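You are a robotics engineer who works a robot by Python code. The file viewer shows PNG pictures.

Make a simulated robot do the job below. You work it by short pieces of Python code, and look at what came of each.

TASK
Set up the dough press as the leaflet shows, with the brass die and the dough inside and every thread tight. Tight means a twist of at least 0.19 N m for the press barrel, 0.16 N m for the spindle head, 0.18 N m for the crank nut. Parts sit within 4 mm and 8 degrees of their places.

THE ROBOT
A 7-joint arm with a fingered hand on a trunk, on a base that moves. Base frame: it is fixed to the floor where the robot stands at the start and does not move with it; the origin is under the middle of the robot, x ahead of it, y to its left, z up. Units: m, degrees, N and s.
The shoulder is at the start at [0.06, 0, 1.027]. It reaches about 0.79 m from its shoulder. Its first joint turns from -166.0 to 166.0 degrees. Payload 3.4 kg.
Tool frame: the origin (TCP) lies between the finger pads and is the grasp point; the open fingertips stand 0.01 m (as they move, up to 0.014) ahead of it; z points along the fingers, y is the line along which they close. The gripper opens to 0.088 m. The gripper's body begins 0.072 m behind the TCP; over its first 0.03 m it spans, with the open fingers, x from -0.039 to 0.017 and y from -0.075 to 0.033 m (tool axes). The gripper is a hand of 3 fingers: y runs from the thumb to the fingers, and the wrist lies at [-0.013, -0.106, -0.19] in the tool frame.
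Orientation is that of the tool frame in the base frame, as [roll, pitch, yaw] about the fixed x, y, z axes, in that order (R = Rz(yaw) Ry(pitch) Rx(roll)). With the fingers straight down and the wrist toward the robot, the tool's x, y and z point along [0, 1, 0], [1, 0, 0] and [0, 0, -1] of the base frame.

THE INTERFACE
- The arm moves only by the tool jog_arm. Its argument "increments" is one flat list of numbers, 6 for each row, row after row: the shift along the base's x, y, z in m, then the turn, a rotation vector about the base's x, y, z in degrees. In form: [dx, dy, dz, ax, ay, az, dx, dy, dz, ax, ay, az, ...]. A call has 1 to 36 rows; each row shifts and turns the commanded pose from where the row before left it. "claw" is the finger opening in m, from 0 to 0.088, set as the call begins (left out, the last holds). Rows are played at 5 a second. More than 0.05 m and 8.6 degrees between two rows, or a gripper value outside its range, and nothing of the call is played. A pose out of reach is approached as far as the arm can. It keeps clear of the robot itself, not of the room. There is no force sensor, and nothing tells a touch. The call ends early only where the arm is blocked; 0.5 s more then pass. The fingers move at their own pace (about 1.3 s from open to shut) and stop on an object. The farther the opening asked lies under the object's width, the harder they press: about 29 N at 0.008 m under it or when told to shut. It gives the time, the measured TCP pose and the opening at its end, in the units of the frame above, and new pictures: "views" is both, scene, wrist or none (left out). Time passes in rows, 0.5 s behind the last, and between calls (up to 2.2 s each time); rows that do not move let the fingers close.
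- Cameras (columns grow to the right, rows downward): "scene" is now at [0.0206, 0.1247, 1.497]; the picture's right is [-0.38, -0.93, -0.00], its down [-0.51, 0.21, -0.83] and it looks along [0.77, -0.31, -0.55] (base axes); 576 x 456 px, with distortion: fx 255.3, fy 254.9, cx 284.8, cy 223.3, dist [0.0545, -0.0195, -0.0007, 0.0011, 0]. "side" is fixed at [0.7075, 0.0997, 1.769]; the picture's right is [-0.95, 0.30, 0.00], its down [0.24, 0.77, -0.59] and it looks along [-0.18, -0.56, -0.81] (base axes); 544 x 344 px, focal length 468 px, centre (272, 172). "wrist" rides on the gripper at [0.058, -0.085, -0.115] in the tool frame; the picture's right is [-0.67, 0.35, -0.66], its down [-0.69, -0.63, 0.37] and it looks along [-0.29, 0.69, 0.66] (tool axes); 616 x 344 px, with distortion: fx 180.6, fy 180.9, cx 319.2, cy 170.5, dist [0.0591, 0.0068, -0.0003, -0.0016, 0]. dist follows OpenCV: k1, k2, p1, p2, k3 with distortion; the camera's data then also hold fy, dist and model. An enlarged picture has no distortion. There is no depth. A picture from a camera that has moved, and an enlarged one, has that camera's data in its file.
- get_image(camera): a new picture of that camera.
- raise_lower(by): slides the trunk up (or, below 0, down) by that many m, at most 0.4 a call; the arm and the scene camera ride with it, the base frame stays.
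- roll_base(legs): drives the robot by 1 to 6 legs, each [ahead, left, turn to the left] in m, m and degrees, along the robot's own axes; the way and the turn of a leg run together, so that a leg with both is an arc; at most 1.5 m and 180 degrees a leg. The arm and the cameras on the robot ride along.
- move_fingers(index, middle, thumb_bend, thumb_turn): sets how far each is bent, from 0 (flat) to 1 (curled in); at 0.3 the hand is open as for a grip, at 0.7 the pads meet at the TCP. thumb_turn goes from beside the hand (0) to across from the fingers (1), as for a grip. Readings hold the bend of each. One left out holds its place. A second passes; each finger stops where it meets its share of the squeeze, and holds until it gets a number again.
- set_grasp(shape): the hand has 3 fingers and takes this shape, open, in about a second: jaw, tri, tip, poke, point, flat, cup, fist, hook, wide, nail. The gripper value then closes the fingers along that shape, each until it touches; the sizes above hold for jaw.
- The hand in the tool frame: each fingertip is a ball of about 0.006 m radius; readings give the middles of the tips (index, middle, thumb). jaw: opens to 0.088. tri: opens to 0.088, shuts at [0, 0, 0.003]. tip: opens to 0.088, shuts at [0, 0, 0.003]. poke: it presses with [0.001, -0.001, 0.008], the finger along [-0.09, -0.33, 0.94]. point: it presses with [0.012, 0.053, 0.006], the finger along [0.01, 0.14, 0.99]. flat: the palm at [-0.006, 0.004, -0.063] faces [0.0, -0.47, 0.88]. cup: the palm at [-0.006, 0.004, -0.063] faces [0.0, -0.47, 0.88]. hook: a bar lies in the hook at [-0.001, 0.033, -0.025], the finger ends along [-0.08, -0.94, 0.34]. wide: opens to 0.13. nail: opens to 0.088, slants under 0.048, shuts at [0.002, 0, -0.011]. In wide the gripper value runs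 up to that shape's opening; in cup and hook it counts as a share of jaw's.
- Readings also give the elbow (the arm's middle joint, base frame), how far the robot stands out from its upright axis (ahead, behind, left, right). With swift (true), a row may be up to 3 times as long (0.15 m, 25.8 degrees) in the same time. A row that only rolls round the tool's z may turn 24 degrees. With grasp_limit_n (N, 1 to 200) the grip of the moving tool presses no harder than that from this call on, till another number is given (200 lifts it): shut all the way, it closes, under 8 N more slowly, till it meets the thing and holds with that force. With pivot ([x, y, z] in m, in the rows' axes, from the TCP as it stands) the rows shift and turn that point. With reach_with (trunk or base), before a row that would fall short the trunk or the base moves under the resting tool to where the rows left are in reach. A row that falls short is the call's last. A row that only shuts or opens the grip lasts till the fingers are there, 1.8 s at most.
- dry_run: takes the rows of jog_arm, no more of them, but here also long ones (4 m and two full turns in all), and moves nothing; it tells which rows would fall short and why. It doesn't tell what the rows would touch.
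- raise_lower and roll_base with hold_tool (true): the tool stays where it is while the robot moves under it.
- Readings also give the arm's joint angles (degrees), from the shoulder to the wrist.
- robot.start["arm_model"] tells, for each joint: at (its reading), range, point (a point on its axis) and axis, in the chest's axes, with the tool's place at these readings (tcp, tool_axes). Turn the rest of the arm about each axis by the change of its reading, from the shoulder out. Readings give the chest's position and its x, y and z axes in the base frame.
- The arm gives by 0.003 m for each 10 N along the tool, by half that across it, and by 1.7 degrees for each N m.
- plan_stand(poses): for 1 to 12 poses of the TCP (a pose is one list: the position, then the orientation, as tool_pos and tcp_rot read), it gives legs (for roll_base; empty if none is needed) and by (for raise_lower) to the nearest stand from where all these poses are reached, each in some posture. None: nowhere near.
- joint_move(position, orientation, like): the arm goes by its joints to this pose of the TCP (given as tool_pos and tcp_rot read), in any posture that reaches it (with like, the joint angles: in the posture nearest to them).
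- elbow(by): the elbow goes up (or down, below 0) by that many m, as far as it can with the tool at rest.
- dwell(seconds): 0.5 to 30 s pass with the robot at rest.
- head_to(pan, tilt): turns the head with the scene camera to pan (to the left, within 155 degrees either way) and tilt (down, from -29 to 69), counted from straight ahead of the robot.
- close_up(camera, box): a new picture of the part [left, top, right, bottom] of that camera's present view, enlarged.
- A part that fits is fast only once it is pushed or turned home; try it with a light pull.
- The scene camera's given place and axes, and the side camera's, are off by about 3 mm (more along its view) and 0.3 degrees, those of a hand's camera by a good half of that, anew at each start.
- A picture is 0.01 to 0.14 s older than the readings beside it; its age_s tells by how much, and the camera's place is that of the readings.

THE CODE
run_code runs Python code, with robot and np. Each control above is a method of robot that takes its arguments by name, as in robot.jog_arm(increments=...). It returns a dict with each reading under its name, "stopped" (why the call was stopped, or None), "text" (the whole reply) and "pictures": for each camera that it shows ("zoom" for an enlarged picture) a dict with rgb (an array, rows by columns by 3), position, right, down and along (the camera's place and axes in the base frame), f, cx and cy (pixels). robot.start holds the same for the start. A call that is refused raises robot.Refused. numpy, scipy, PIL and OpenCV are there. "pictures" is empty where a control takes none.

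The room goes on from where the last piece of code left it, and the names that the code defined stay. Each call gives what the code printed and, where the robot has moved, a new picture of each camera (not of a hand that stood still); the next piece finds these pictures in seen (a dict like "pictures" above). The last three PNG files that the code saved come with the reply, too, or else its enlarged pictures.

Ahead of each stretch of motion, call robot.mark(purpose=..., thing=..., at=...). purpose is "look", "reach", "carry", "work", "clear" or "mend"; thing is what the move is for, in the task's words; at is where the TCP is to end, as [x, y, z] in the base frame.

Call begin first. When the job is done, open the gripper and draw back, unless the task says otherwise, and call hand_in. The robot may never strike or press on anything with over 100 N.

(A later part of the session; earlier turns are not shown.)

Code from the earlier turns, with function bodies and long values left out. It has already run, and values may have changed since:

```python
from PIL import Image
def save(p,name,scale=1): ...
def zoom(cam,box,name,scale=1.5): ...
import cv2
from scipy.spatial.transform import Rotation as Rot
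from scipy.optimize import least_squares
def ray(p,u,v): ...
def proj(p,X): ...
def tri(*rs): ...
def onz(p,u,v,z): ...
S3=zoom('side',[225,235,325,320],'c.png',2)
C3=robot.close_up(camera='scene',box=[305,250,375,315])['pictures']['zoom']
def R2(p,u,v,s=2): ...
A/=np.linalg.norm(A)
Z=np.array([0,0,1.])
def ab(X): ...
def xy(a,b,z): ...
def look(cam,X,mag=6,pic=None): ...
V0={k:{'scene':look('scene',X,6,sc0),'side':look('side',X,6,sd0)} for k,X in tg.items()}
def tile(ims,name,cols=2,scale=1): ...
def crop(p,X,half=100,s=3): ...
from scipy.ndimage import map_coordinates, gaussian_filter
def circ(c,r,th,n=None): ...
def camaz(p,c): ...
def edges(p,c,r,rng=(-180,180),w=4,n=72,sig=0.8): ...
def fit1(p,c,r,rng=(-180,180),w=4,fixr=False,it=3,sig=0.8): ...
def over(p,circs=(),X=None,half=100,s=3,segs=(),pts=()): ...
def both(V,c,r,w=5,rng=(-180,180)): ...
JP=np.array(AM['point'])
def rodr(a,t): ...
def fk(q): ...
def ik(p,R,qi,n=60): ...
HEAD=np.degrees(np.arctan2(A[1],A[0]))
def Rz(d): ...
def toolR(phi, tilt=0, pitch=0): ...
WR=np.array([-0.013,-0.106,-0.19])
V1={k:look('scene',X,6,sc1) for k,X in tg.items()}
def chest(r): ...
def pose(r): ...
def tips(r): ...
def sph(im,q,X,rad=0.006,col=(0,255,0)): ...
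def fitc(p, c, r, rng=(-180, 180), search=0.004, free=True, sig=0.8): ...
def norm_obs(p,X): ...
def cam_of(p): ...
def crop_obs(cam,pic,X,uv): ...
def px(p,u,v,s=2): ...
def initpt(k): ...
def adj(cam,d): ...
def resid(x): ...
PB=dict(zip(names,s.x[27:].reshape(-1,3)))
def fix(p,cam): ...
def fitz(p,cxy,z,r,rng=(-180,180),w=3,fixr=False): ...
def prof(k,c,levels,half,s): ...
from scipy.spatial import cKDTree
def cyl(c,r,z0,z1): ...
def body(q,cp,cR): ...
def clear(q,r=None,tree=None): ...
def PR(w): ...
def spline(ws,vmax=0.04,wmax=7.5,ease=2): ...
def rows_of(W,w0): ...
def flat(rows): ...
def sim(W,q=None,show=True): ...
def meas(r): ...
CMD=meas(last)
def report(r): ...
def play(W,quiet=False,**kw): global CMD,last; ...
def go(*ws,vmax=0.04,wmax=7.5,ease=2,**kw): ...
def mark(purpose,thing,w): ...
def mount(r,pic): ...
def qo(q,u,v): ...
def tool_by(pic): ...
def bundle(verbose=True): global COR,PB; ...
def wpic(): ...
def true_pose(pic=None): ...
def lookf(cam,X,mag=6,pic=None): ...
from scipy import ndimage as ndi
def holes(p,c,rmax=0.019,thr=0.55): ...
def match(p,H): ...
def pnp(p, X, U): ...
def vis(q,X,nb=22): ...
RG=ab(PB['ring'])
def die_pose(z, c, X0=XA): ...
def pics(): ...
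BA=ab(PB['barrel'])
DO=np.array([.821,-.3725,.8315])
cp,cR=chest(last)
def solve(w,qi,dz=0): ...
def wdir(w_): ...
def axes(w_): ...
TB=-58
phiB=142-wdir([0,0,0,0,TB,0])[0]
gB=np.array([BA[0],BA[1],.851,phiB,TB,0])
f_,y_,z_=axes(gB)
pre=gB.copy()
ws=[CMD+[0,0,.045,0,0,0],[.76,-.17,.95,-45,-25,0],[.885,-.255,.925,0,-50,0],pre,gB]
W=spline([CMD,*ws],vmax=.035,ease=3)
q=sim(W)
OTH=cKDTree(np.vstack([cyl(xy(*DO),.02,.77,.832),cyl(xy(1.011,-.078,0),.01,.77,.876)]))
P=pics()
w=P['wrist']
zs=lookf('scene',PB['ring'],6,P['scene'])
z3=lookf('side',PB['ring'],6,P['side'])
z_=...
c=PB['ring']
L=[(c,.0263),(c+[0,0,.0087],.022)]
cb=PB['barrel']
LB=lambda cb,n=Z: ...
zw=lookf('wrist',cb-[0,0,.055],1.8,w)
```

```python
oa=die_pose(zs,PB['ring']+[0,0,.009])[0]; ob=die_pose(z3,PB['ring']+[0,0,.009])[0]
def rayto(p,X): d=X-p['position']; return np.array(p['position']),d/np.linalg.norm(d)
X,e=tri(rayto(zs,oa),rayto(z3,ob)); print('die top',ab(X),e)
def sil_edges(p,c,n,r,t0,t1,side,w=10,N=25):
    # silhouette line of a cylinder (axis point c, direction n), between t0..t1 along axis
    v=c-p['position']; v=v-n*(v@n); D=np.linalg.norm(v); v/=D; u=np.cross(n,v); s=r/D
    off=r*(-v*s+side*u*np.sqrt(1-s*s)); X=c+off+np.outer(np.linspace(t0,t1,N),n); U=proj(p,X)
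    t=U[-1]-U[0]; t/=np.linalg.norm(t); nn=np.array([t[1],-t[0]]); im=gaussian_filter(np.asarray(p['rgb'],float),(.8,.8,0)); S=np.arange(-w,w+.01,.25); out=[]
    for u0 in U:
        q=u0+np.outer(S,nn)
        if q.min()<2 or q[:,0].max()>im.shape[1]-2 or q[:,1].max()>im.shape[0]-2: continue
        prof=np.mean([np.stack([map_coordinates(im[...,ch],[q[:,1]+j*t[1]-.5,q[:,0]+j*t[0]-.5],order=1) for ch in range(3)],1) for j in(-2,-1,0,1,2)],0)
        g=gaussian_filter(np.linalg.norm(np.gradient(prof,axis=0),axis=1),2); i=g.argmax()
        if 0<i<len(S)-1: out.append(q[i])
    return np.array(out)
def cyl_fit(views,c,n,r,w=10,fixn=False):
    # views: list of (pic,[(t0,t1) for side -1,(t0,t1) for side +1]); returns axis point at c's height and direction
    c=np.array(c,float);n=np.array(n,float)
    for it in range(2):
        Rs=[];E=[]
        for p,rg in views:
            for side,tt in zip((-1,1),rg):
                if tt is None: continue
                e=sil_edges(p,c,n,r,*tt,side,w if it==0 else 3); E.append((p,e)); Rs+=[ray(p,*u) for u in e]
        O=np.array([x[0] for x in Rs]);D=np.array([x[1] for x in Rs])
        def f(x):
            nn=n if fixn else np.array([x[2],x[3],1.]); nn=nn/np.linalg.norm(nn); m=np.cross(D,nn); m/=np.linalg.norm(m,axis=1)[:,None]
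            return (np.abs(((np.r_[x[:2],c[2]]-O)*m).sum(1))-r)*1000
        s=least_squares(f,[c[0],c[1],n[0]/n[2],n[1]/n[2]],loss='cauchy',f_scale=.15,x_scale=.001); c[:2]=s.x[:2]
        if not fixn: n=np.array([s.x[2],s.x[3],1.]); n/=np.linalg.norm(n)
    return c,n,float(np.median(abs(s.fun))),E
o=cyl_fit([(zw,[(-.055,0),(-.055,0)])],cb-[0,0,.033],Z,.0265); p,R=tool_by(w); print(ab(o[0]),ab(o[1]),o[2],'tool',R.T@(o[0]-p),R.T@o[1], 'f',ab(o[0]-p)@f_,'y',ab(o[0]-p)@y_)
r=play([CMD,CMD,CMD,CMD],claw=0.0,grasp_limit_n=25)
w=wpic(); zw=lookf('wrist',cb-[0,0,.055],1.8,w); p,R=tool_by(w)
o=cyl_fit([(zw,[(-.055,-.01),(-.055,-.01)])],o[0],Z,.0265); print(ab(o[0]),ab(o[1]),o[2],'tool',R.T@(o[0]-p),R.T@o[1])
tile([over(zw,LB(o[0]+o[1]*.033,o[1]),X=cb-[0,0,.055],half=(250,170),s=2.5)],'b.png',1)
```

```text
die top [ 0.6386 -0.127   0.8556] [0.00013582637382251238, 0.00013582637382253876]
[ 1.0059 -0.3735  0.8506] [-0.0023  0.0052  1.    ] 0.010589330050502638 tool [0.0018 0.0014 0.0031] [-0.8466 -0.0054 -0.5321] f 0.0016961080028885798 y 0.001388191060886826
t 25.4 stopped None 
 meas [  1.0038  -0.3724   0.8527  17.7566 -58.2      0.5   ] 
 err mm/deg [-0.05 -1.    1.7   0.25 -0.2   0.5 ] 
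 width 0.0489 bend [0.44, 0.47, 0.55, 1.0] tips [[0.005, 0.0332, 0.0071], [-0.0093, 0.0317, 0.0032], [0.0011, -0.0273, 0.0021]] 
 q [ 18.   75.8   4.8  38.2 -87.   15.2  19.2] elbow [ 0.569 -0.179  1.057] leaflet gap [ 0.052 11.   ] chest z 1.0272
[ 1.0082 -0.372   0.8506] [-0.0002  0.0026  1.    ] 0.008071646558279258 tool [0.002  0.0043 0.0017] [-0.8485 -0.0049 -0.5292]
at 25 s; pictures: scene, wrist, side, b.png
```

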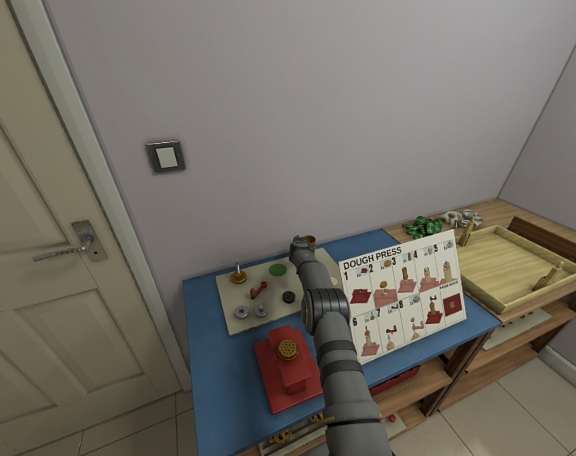

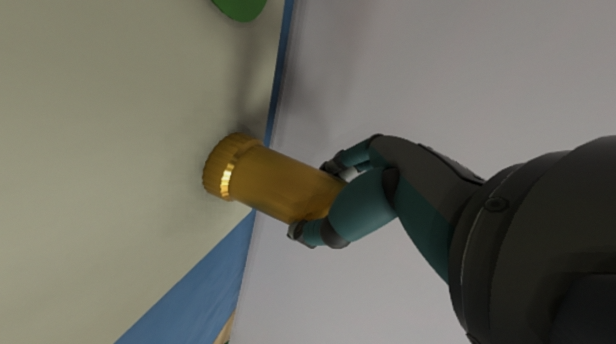

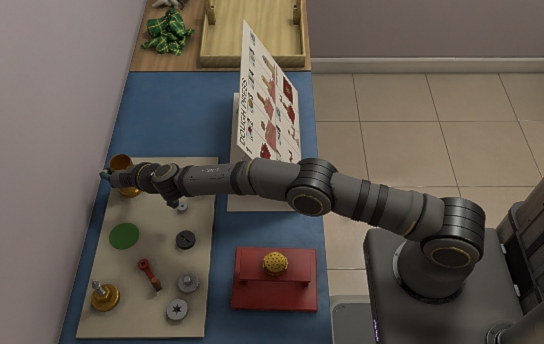

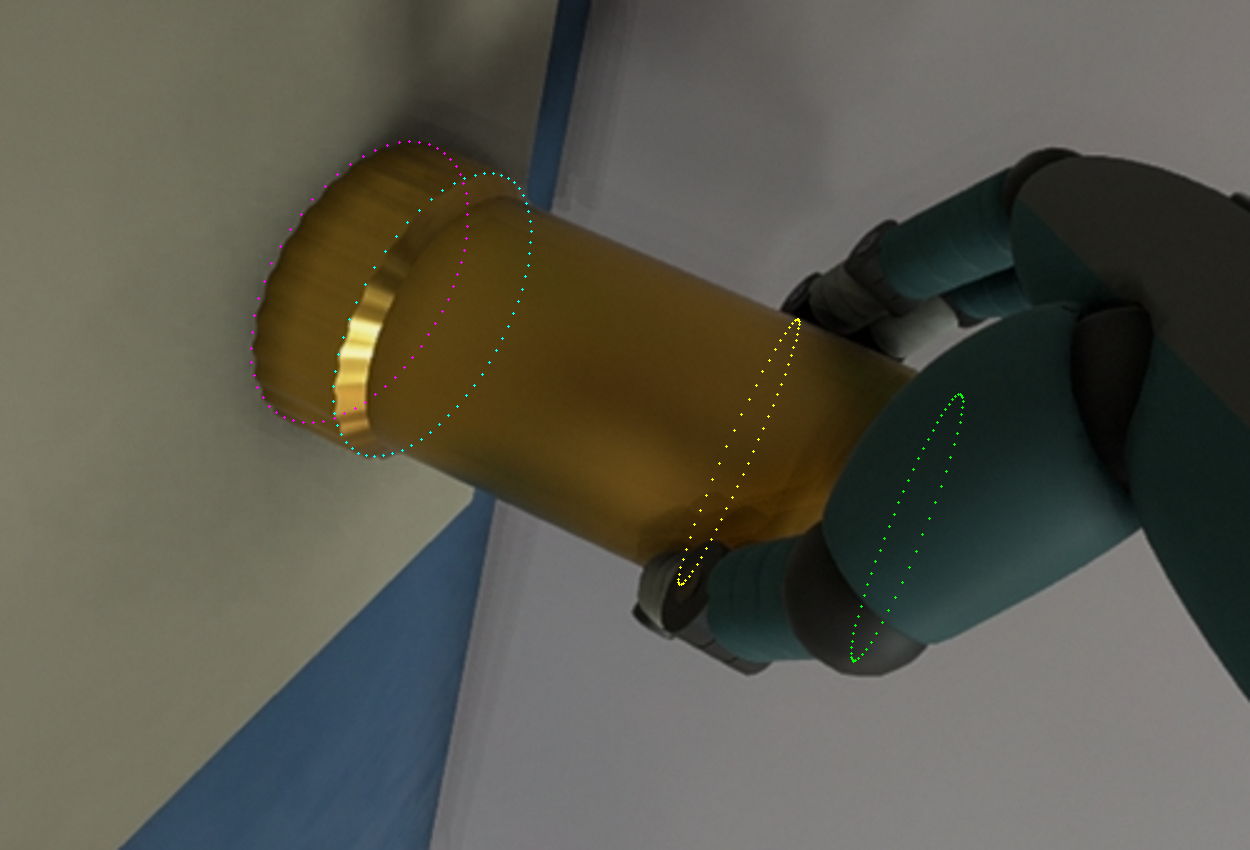

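```python
BT=R.T@(o[0]-p); BN=R.T@o[1]; BBOT=BT-BN*(0.8506-.7705)   # barrel bottom in tool frame
def place_pose(target_ab,local,phi,tilt,pitch=0):
    R=toolR(phi,tilt,pitch); return np.r_[np.array(target_ab)-ab(R@local),phi,tilt,pitch]
phiR=115-wdir([0,0,0,0,TB,0])[0]
hB=place_pose([RG[0],RG[1]+.0005,.868],BBOT,phiR,TB); hB[2]-=.002; print(hB)
ws=[CMD+[-.003,.003,.03,0,0,0],[.93,-.29,.935,12,TB,0],[.77,-.17,.965,0,TB,0],hB]
W=spline([CMD,*ws],vmax=.03,ease=3); q=sim(W,show=False); print(len(W),min(clear(x)[0] for x in q),q[-1])
t=robot.dry_run(increments=flat(rows_of(W,CMD)))['text']; print(t)
if t.startswith('every'):
    mark('carry','press barrel',hB-[0,0,.024,0,0,0])
    r=play(W)
    P=pics(); w=P['wrist']; p,R=tool_by(w); print(true_pose(w))
    cg=p+R@BT; zw=lookf('wrist',cg-[0,0,.05],1.8,w)
    o=cyl_fit([(zw,[(-.055,-.01),(-.055,-.01)])],cg,R@BN,.0265); print(ab(o[0]),ab(o[1]),o[2],'tool',R.T@(o[0]-p),R.T@o[1])
    LL=LB(o[0]+o[1]*.033,o[1])[:3]+[(PB['ring'],.0263),(PB['ring']+[0,0,.0098],.022)]
    tile([over(zw,LL,X=cg-[0,0,.05],half=(250,170),s=2.5)],'b.png',1)
    zs=lookf('scene',cg-[0,0,.04],4,P['scene']); z3=lookf('side',cg-[0,0,.04],4,P['side'])
    tile([over(z3,LL,X=cg-[0,0,.04],half=(130,160),s=3),over(zs,LL,X=cg-[0,0,.04],half=(130,160),s=3)],'a.png')
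```

```text
[  0.634   -0.1261   0.9487  -9.4984 -58.       0.    ]
20 0.050809254841577826 [-19.1542   4.7973  12.3991 137.3615 -75.0724  71.0191  70.1018]
every row is in reach
fingertips at the last pose, as now bent (base frame): [[0.596, -0.328, 0.942], [0.592, -0.331, 0.955], [0.543, -0.299, 0.947]]
t 30.0 stopped None 
 meas [  0.6344  -0.1242   0.9493  -9.6434 -57.9     -0.1   ] 
 err mm/deg [ 0.37  1.88  0.6  -0.15  0.1  -0.1 ] 
 width 0.0477 bend [0.44, 0.48, 0.55, 1.0] tips [[0.0045, 0.0328, 0.005], [-0.0089, 0.0301, 0.0034], [0.0011, -0.0257, 0.0015]] 
 q [-16.1   5.1  15.4 136.8 -75.1  71.4  69.9] elbow [ 0.373 -0.077  1.285] leaflet gap [ 0.164 27.   ] chest z 1.0264
[  0.6337  -0.1255   0.9491  -9.884  -57.9198  -0.2388]
[ 0.6396 -0.1266  0.9465] [0.0001 0.0686 0.9976] 0.041057586754990674 tool [0.0021 0.006  0.0015] [-0.8094 -0.0092 -0.5872]
at 30 s; pictures: scene, wrist, side, b.png, a.png
```

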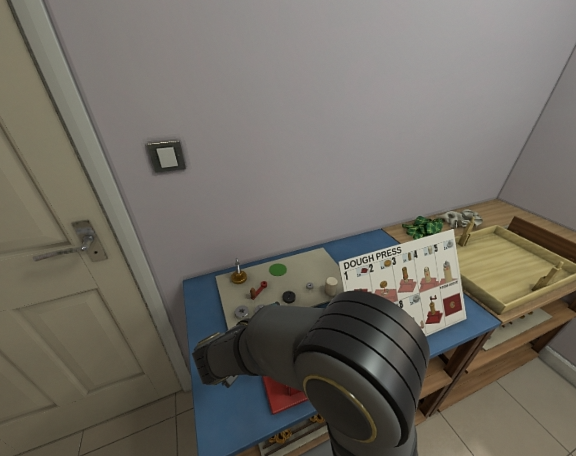

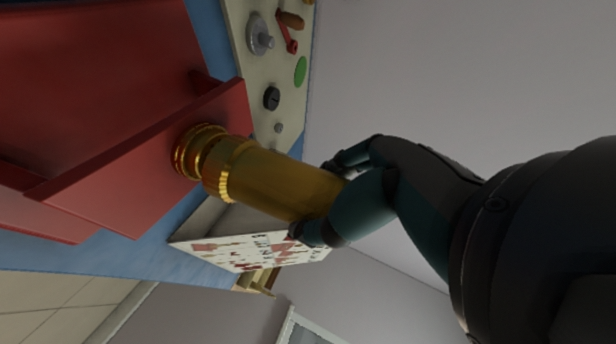

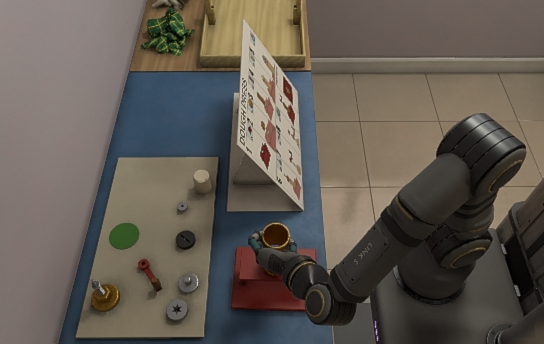

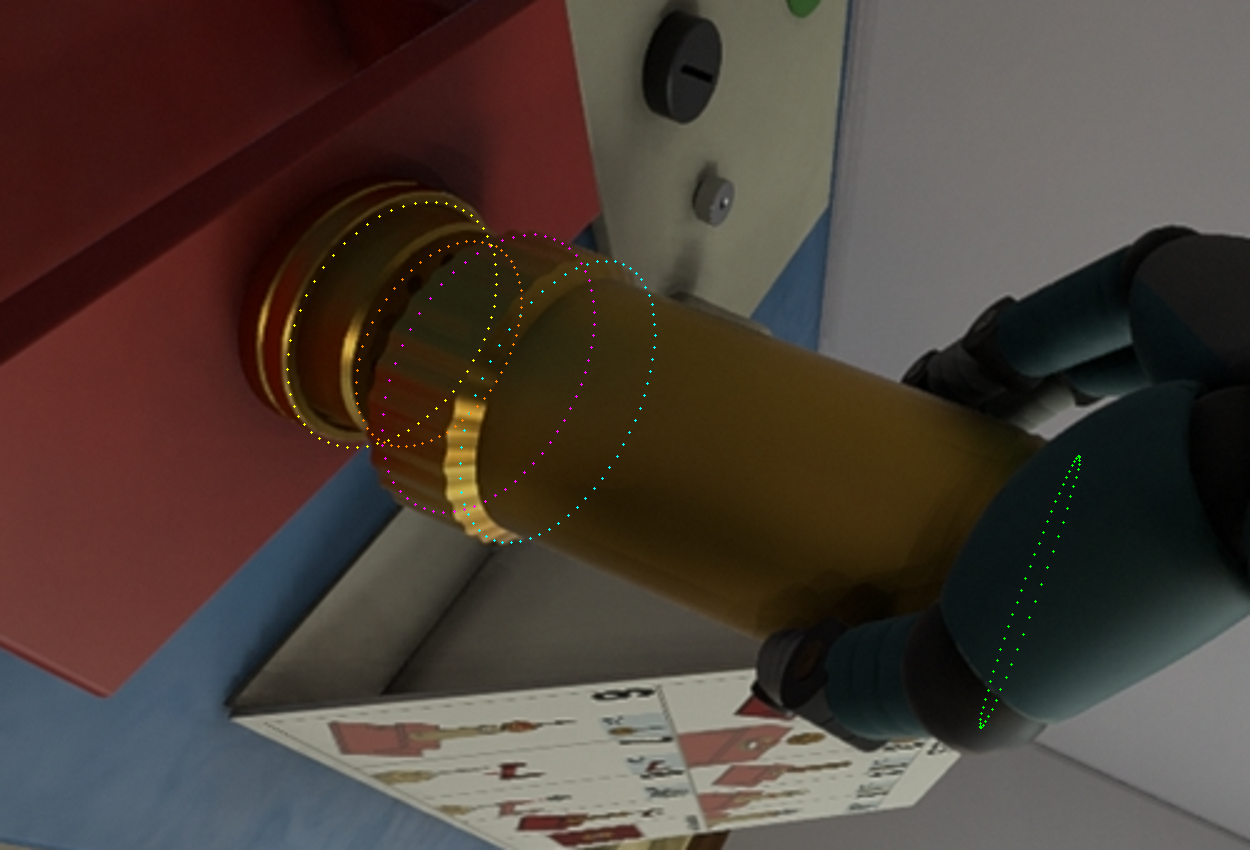

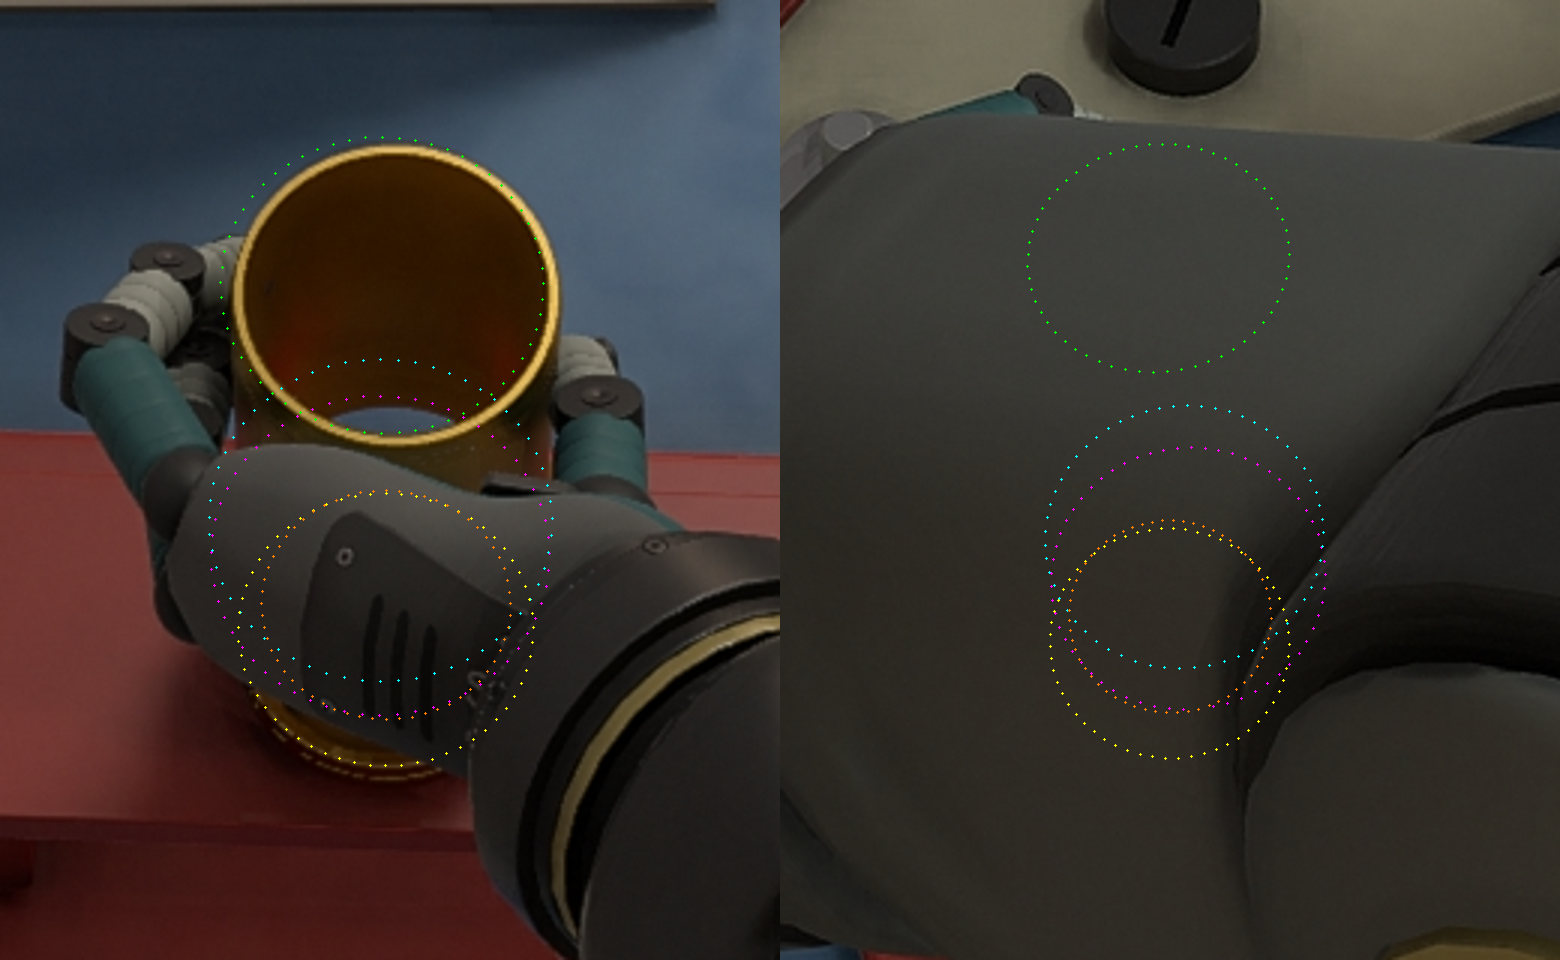

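```python
def search(p,U,Nn,w,sig=.8):
    key=('sm',sig)
    if key not in p: p[key]=gaussian_filter(np.asarray(p['rgb'],float),(sig,sig,0))
    im=p[key]; S=np.arange(-w-1,w+1.01,.25); T=np.stack([-Nn[:,1],Nn[:,0]],1)
    Q=U[:,None,None]+S[None,:,None,None]*Nn[:,None,None]+np.array([-1,0,1.])[None,None,:,None]*T[:,None,None]
    ok=(Q[...,0].min((1,2))>1)&(Q[...,1].min((1,2))>1)&(Q[...,0].max((1,2))<im.shape[1]-1)&(Q[...,1].max((1,2))<im.shape[0]-1)
    pr=np.stack([map_coordinates(im[...,ch],[Q[...,1]-.5,Q[...,0]-.5],order=1).mean(2) for ch in range(3)],-1)
    g=ndi.gaussian_filter1d(np.linalg.norm(np.gradient(pr,axis=1),axis=2),2,axis=1); i=g.argmax(1)
    ok&=(i>2)&(i<len(S)-3)&(g.max(1)>.25)
    return U+S[i][:,None]*Nn,ok
def mfit(model,x0,prior=None,ws=(8,4,2,2),fs=.5):
    # model(x) -> list of (pic, Nx3 curve points); edge-based fit, residuals in pixels
    x=np.array(x0,float)
    for w in ws:
        D=[]
        for p,X in model(x):
            U=proj(p,X); t=np.gradient(U,axis=0); t/=np.linalg.norm(t,axis=1)[:,None]; Nn=np.stack([t[:,1],-t[:,0]],1); E,ok=search(p,U,Nn,w); D.append((E,Nn,ok))
        def f(x):
            out=[((proj(p,X)-E)*Nn).sum(1)[ok] for (p,X),(E,Nn,ok) in zip(model(x),D)]
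            return np.concatenate(out+([prior(x)] if prior else []))
        s=least_squares(f,x,loss='cauchy',f_scale=max(fs,w/6),x_scale=.001); x=s.x
    return x,[(int(ok.sum()),round(float(np.median(abs(((proj(p,X)-E)*Nn).sum(1)[ok]))),2) if ok.any() else None) for (p,X),(E,Nn,ok) in zip(model(x),D)]
def arc(p,c,r,rng=(-180,180),n=None,N=40): return (p,circ(c,r,camaz(p,np.array(c))+np.linspace(*rng,N),n))
def seg(p,a,b,t=(0.05,.95),N=20): return (p,np.array(a)+np.outer(np.linspace(*t,N),np.array(b)-np.array(a)))
def sil(p,c,n,r,t0,t1,side,N=20):
    v=c-p['position']; v=v-n*(v@n); D=np.linalg.norm(v); v=v/D; u=np.cross(n,v); s=r/D
    return (p,c+r*(-v*s+side*u*np.sqrt(1-s*s))+np.outer(np.linspace(t0,t1,N),n))
def show(curves,p,X,half,s):
    q=crop(p,X,half,s); im=np.ascontiguousarray(q['rgb']); cols=[(0,255,0),(255,0,255),(0,255,255),(255,255,0),(255,128,0),(80,120,255)]
    for k,(pp,C) in enumerate(curves):
        if pp is p:
            for u,v in proj(q,C): cv2.circle(im,(int(u),int(v)),1,cols[k%6],-1)
    return im
def unit(a,b): n=np.array([a,b,1.]); return n/np.linalg.norm(n)
# stand top plate from the empty-stand pictures
S3f=fix(S3,'side'); C5=fix(V1['ring'],'scene'); C3f=fix(C3,'scene')
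def plate(x):
    c=np.array(x[:3]); e1=Rz(HEAD+x[3]*1000)[:,0]; e2=np.cross(Z,e1); return [c+e1*x[4]*i+e2*x[5]*j for i,j in((1,1),(1,-1),(-1,-1),(-1,1))]
def m(x):
    K=plate(x); return [seg(p,K[i],K[(i+1)%4],t) for p,t in((S3f,(.03,.97)),(C5,(.03,.97)),(C3f,(.03,.97))) for i in range(4)]+[arc(S3f,np.r_[x[:2],x[6]],.0263,(80,280)),arc(C5,np.r_[x[:2],x[6]],.0263,(90,270))]
x,info=mfit(m,[*PB['ring'][:2],.8362,-.0024,.0752,.0334,.8458],ws=(4,2,2)); print(ab(x[:3]),x[3:],info); PL=x.copy()
tile([show(m(x),S3f,PB['ring'],(190,120),2),show(m(x),C5,PB['ring'],(190,220),2)],'a.png')
```

```text
[ 0.6388 -0.1278  0.8355] [-0.0023  0.0755  0.0336  0.8455] [(8, 2.18), (18, 1.59), (20, 0.26), (20, 0.01), (20, 0.07), (18, 0.52), (20, 0.13), (20, 0.02), (14, 0.57), (20, 0.65), (20, 0.02), (20, 0.01), (20, 0.78), (38, 0.22)]
at 30 s; pictures: a.png
```

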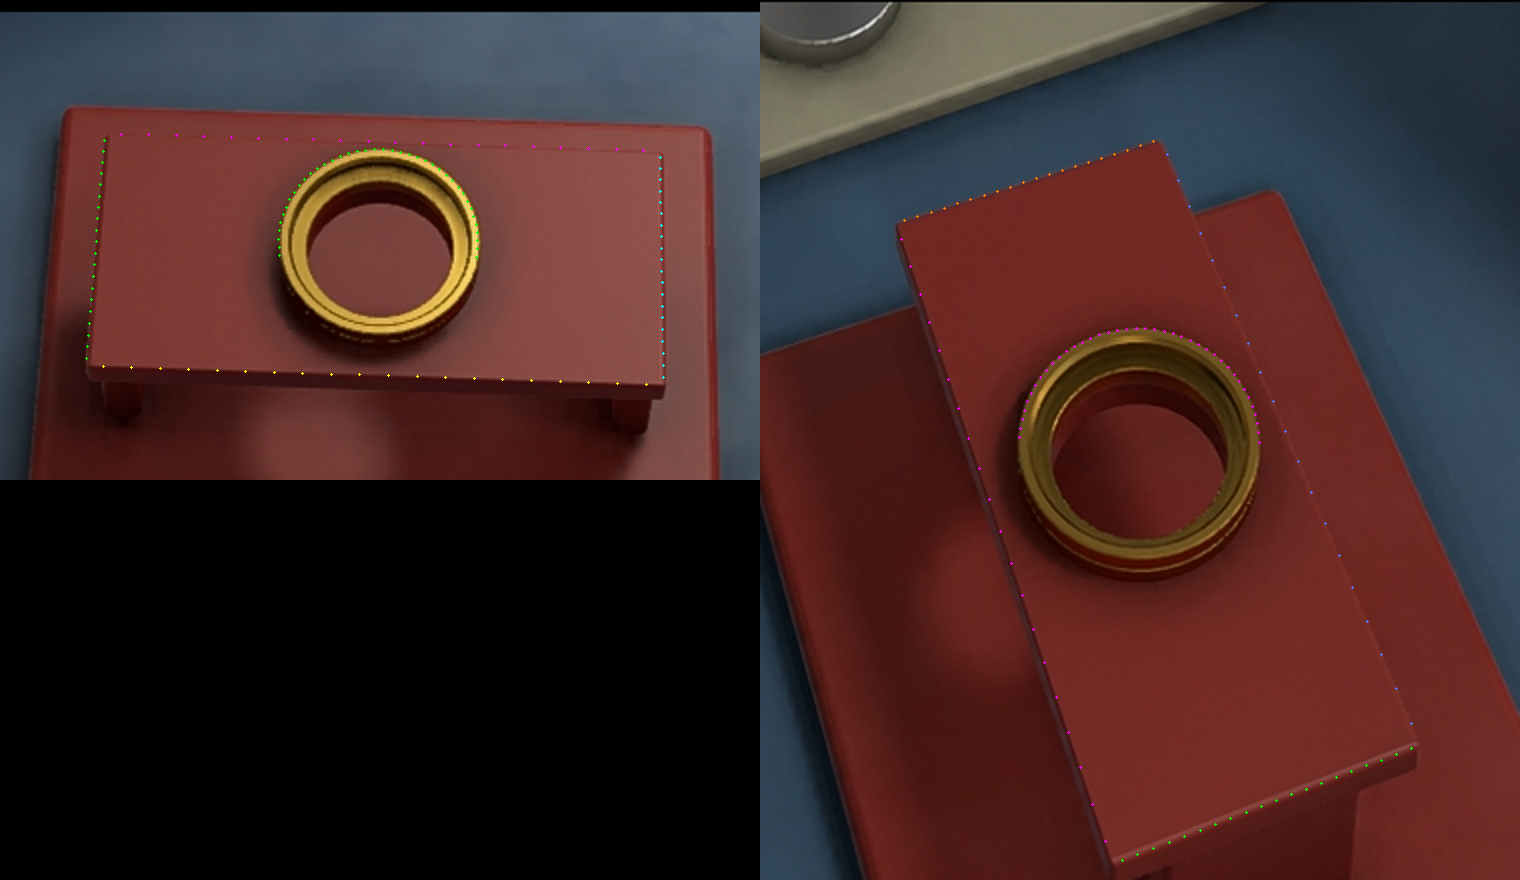

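```python
K4=plate(PL); RC=np.r_[PL[:2],.8455]
def barrel_measure(top,n,P,name='a.png',plate_t=((.05,.95),(.72,.97),(.05,.95),(.05,.95))):
    zw=lookf('wrist',(top-n*.08+RC)/2,1.45,P['wrist']); z3=lookf('side',top-n*.03,5,P['side'])
    def m(x):
        t=x[:3]; n=unit(x[3]*10,x[4]*10); d=x[5:8]
        return [arc(z3,t,.0245,n=n),sil(zw,t+d,n,.0265,-.088,-.045,-1),sil(zw,t+d,n,.0265,-.088,-.045,1),arc(zw,t+d-n*.1131,.0294,(-75,75),n=n)]+[seg(zw,K4[i]+d,K4[(i+1)%4]+d,plate_t[i]) for i in range(4)]
    x,info=mfit(m,[*top,n[0]/n[2]/10,n[1]/n[2]/10,0,0,0],prior=lambda x:x[5:8]/.001*.3,ws=(8,5,3,2,2))
    t=x[:3]; n=unit(x[3]*10,x[4]*10); print('top',ab(t),'n',ab(n),'bottom',ab(t-n*.1131),'ring',ab(RC),'cam err',ab(x[5:8])*1000,info)
    tile([show(m(x),zw,(top-n*.08+RC)/2,(300,170),1.8),show(m(x),z3,top-n*.02,(100,120),2.5)],name)
    return t,n,x[5:8]
bt,bn,dcam=barrel_measure(o[0]+o[1]*.031-A*.002,o[1],P)
```

```text
top [ 0.6373 -0.124   0.976 ] n [-0.0249  0.1022  0.9945] bottom [ 0.6401 -0.1355  0.8636] ring [ 0.6388 -0.1278  0.8455] cam err [ 0.3499  1.931  -0.2793] [(33, 0.19), (20, 0.27), (15, 0.25), (32, 0.29), (20, 0.0), (20, 0.25), (11, 0.23), (20, 0.26)]
at 30 s; pictures: none, as the robot has not moved
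```

View /workdir/runs/start0/a.png

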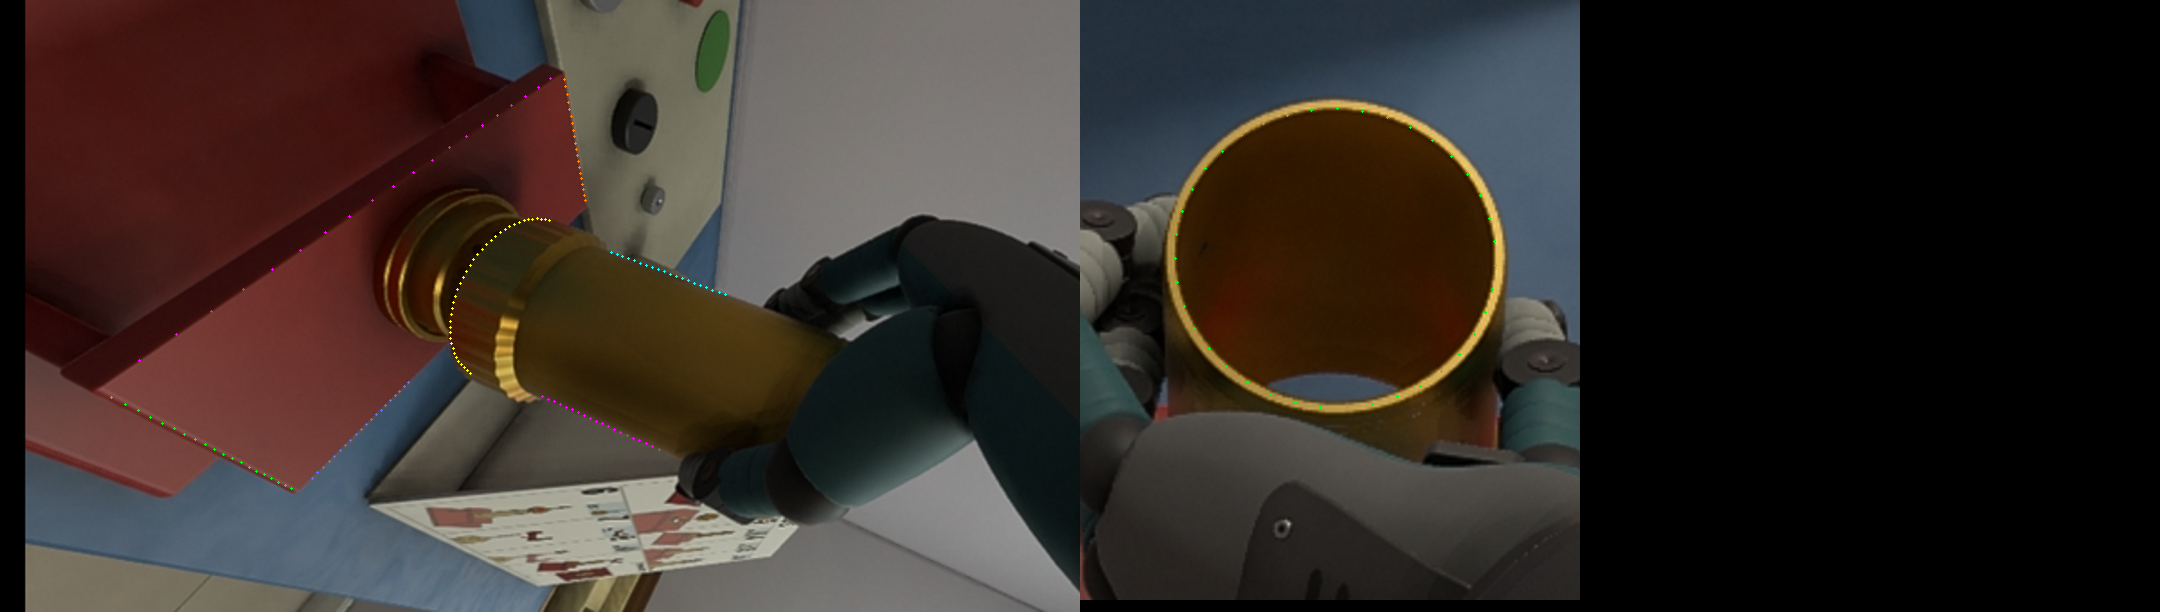

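```python
def W_of(p,R,ref=None):
    e=Rot.from_matrix(toolR(0).T@R).as_euler('ZYX',degrees=True); w=np.r_[ab(p),-e[0],e[1],e[2]]
    ref=CMD if ref is None else ref; w[3]=ref[3]+(w[3]-ref[3]+180)%360-180; return w
def realign(pt,n,target,base=None):
    # command that brings the held point pt to target and the held axis n upright
    p,R=PR(CMD if base is None else base); ax=np.cross(n,Z); s=np.linalg.norm(ax)
    dR=Rot.from_rotvec(ax/s*np.arcsin(s)).as_matrix() if s>1e-9 else np.eye(3)
    return W_of(np.array(target)+dR@(p-pt),dR@R)
bb=bt-bn*.1131
w1=realign(bb,bn,np.r_[RC[:2],.8615]); w2=w1-[0,0,.012,0,0,0]; print(CMD,w1)
r=go(w1,w2,vmax=.005,wmax=2.5,ease=1)
P=pics(); bt,bn,dcam=barrel_measure(np.r_[RC[:2],.8495+.1131],Z,P)
```

```text
[  0.634   -0.1261   0.9487  -9.4984 -58.       0.    ] [  0.6349  -0.1271   0.9473  -6.297  -52.3829   3.894 ]
t 31.8 stopped None 
 meas [  0.6362  -0.1271   0.9352  -6.5434 -52.6      3.9   ] 
 err mm/deg [ 1.34 -0.   -0.08 -0.25 -0.22  0.01] 
 width 0.0477 bend [0.44, 0.48, 0.55, 1.0] tips [[0.0047, 0.0326, 0.0052], [-0.0089, 0.0301, 0.0034], [0.0011, -0.0257, 0.0015]] 
 q [-14.4   3.8  14.2 137.  -72.9  65.   68.4] elbow [ 0.366 -0.078  1.281] leaflet gap [ 0.164 27.   ] chest z 1.0264
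top [ 0.6399 -0.1279  0.9627] n [ 0.0174 -0.0028  0.9998] bottom [ 0.6379 -0.1276  0.8496] ring [ 0.6388 -0.1278  0.8455] cam err [1.0167 1.8483 1.3382] [(38, 0.22), (19, 1.24), (19, 0.29), (28, 0.95), (20, 0.38), (20, 0.25), (16, 0.24), (20, 0.5)]
at 32 s; pictures: scene, wrist, side
```

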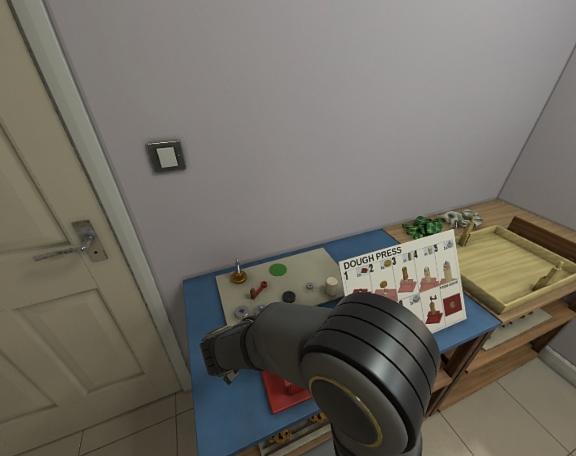

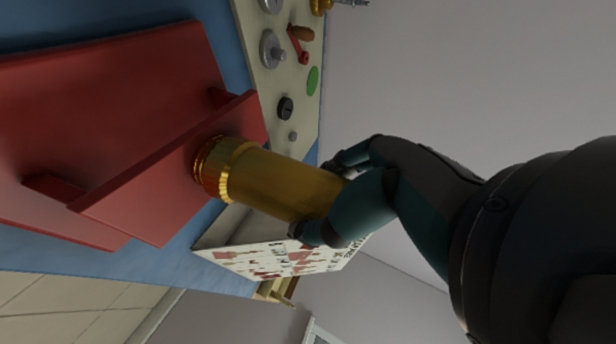

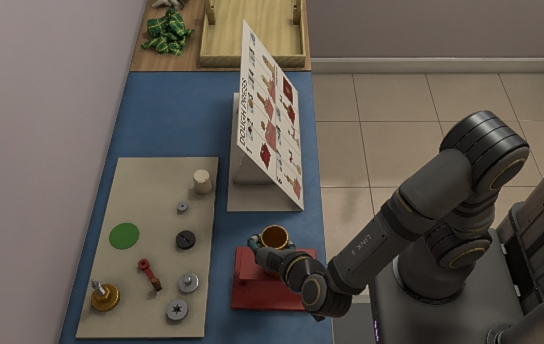

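```python
Image.open('a.png').crop((0,0,1600,612)).save('b.png')
zc=lookf('wrist',RC+[0,0,.008],4,P['wrist'])
d=dcam; bb=bt-bn*.1131
tile([over(zc,[(RC+d,.0263),(bb+d,.0294,bn)],X=RC+[0,0,.008],half=(200,170),s=3)],'c.png',1)
```

```text
at 32 s; pictures: b.png, c.png
```

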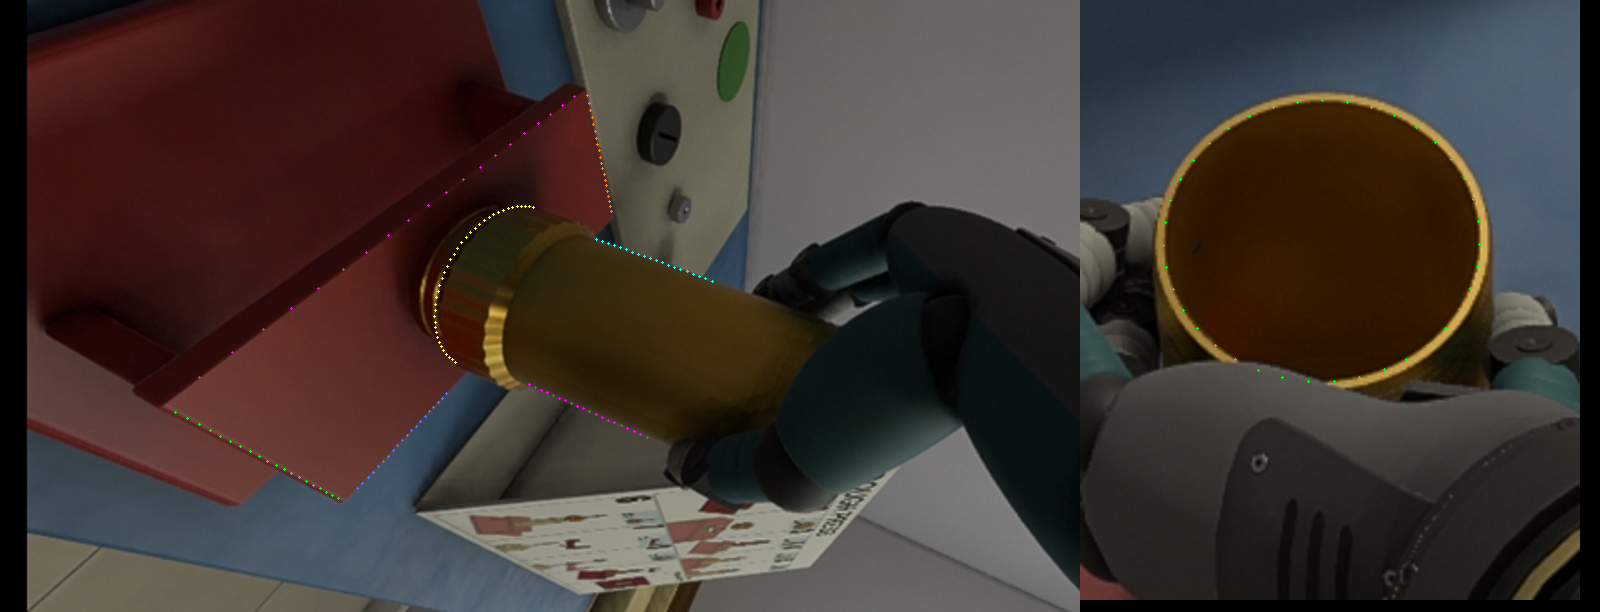

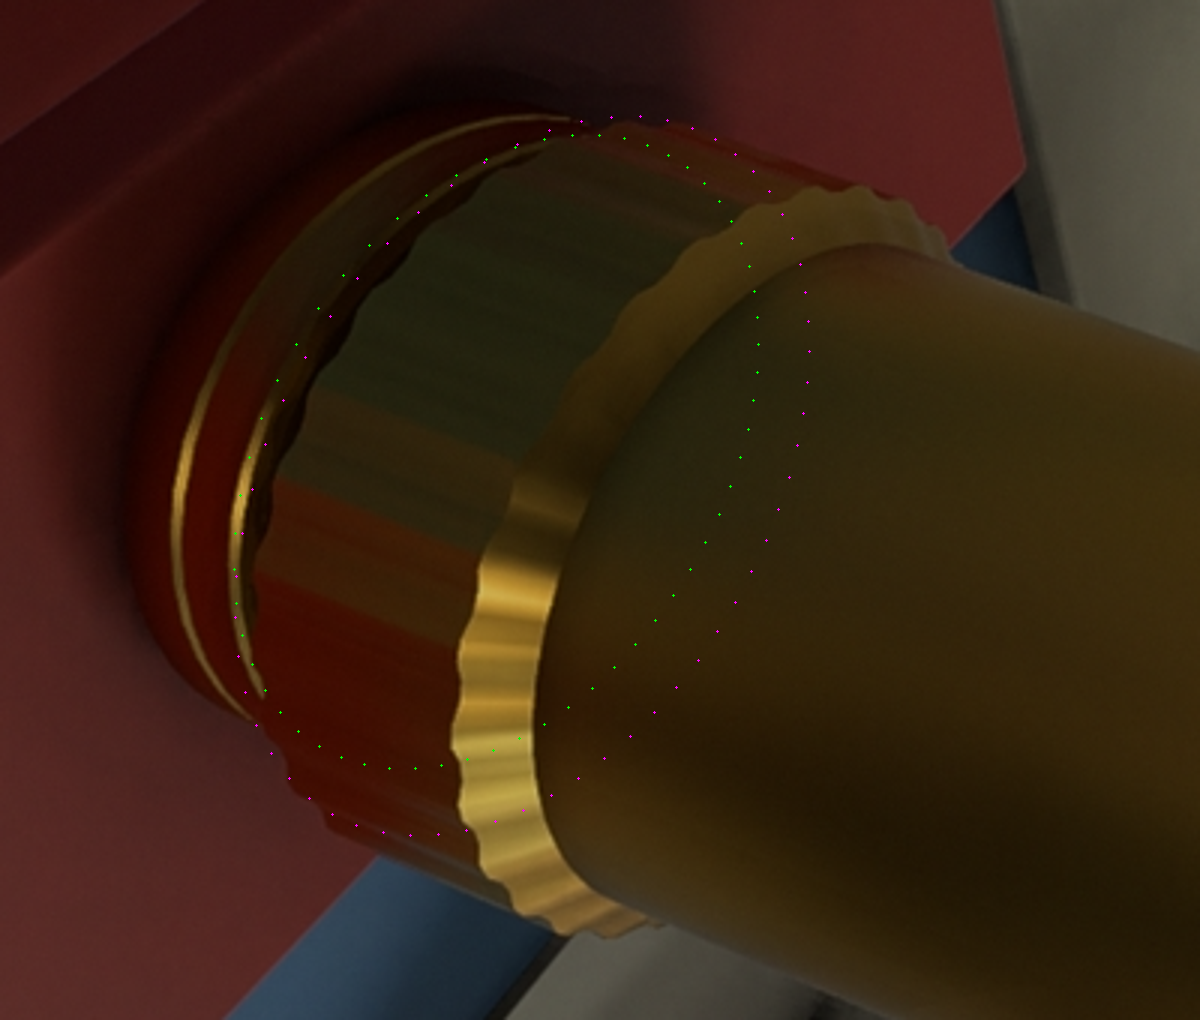

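```python
FS={k:fix(V0[k]['side'],'side') for k in V0}; FC={k:fix(V1[k],'scene') for k in V1}
cb=PB['barrel']
def m(x):
    c=np.r_[x[:2],x[2]]; out=[]
    for p in (FS['barrel'],FC['barrel']):
        out+=[arc(p,c,.0245),sil(p,c,Z,x[3],-.085,-.015,-1),sil(p,c,Z,x[3],-.085,-.015,1),arc(p,c-Z*x[4],x[3],(-80,80)),arc(p,c-Z*x[5],x[6],(-80,80))]
    return out
x,info=mfit(m,[*cb,.0265,.094,.1131,.0294],ws=(3,2,2)); print(ab(x[:3]),x[3:],info)
RB,HJ,HB,RCOL=x[3:]
def barrel_measure(top,n,P,name='a.png',plate_t=((.05,.95),(.72,.97),(.05,.95),(.05,.95)),ws=(8,5,3,2,2)):
    zw=lookf('wrist',(top-n*.08+RC)/2,1.45,P['wrist']); z3=lookf('side',top-n*.03,5,P['side']); zc=lookf('wrist',top-n*.075,2.6,P['wrist'])
    def m(x):
        t=x[:3]; n=unit(x[3]*10,x[4]*10); d=x[5:8]
        return [arc(z3,t,.0245,(60,300),n=n),sil(zc,t+d,n,RB,-.088,-.05,-1),sil(zc,t+d,n,RB,-.088,-.04,1),arc(zc,t+d-n*HJ,RB,(-70,70),n=n)]+[seg(zw,K4[i]+d,K4[(i+1)%4]+d,plate_t[i]) for i in range(4)]
    x,info=mfit(m,[*top,n[0]/n[2]/10,n[1]/n[2]/10,*dcam],prior=lambda x:x[5:8]/.001*.3,ws=ws)
    t=x[:3]; n=unit(x[3]*10,x[4]*10); print('top',ab(t),'n',ab(n),'bottom',ab(t-n*HB),'ring',ab(RC),'cam err',ab(x[5:8])*1000,info)
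    tile([show(m(x)+[arc(zc,t+x[5:8]-n*HB,RCOL,(-90,90),n),arc(zc,RC+x[5:8],.0263,(-90,90))],zc,top-n*.075,(300,170),2.5)],name,1)
    return t,n,x[5:8]
bt,bn,dcam=barrel_measure(bt+[0,0,.0005],Z,P,'b.png')
```

```text
[ 1.0041 -0.3749  0.8829] [0.0264 0.0931 0.1119 0.0298] [(40, 0.25), (19, 0.02), (19, 0.03), (36, 0.26), (39, 0.31), (40, 0.26), (20, 0.01), (20, 0.25), (32, 0.02), (39, 0.2)]
top [ 0.6399 -0.1268  0.9644] n [0.021  0.0029 0.9998] bottom [ 0.6375 -0.1271  0.8525] ring [ 0.6388 -0.1278  0.8455] cam err [1.005  1.8104 1.3466] [(37, 0.24), (20, 1.53), (20, 0.26), (40, 0.01), (20, 0.39), (20, 0.24), (19, 0.0), (20, 0.25)]
at 32 s; pictures: b.png
```

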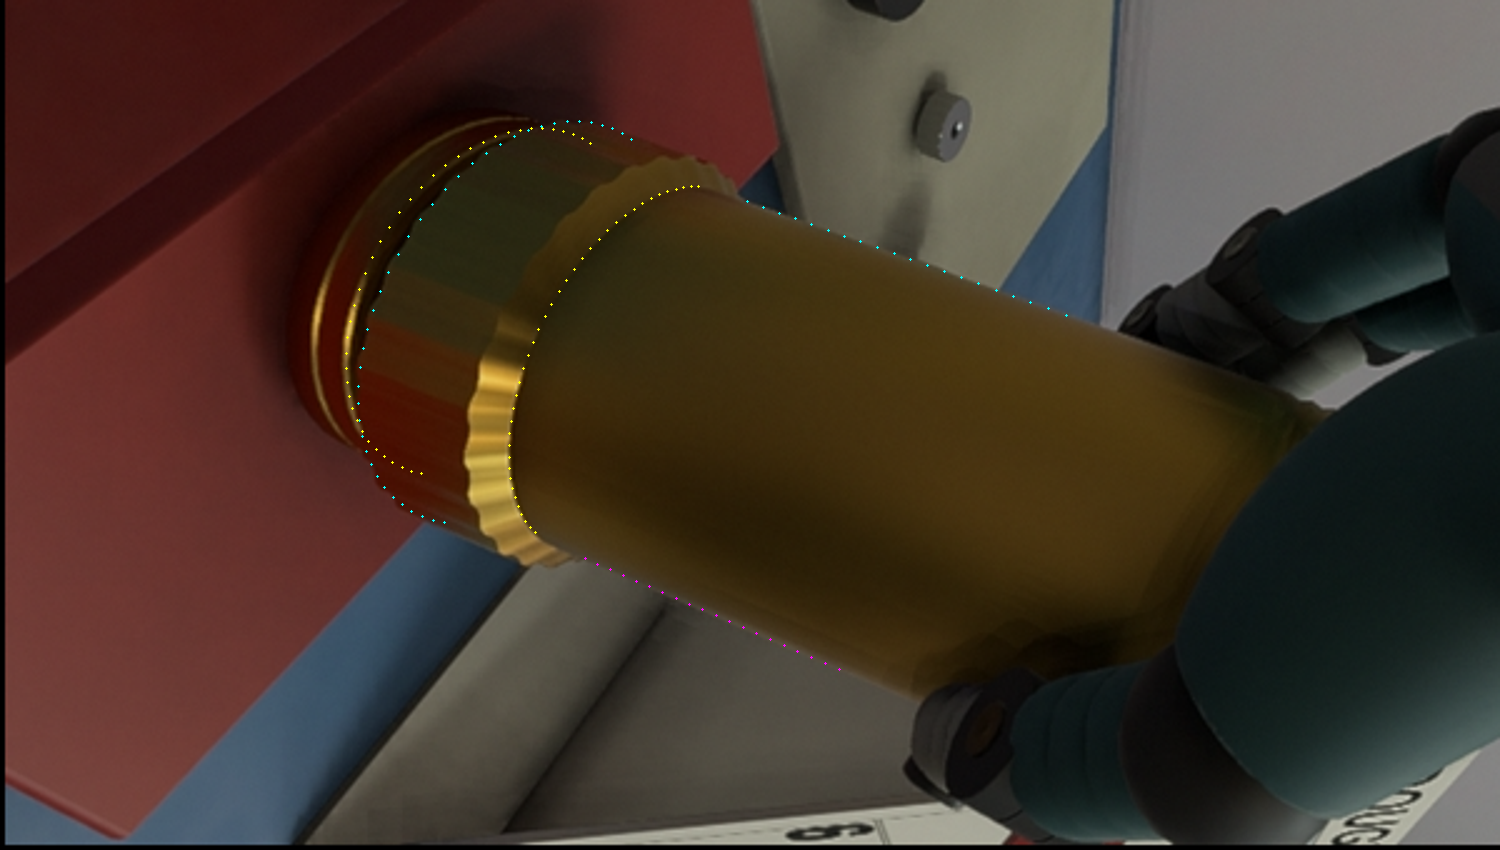

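```python
bb=bt-bn*HB
w1=realign(bb,bn,np.r_[RC[:2],.8495]); w2=w1-[0,0,.008,0,0,0]; print(CMD,w1)
r=go(w1,w2,vmax=.003,wmax=2.5,ease=1)
P=pics(); bt,bn,dcam=barrel_measure(np.r_[RC[:2],.843+HB],Z,P,'b.png')
```

```text
[  0.6349  -0.1271   0.9353  -6.297  -52.3829   3.894 ] [  0.6345  -0.128    0.9322  -7.8146 -52.0671   1.9741]
t 33.0 stopped None 
 meas [  0.6359  -0.127    0.9274  -8.4434 -52.5      1.5   ] 
 err mm/deg [ 1.41  1.02  3.22 -0.63 -0.43 -0.47] 
 width 0.0477 bend [0.44, 0.48, 0.55, 1.0] tips [[0.004, 0.0319, 0.0053], [-0.0089, 0.0301, 0.0034], [-0.0003, -0.0256, 0.002]] 
 q [-14.7   5.4  14.2 138.2 -75.4  64.8  72.9] elbow [ 0.375 -0.079  1.28 ] leaflet gap [ 0.164 27.   ] chest z 1.0266
top [ 0.6381 -0.1272  0.956 ] n [-0.0059  0.0019  1.    ] bottom [ 0.6388 -0.1274  0.8441] ring [ 0.6388 -0.1278  0.8455] cam err [1.2552 0.7272 1.2481] [(39, 0.22), (20, 1.57), (20, 0.21), (40, 0.19), (20, 0.01), (20, 0.19), (18, 1.12), (20, 0.25)]
at 33 s; pictures: scene, wrist, side, b.png
```

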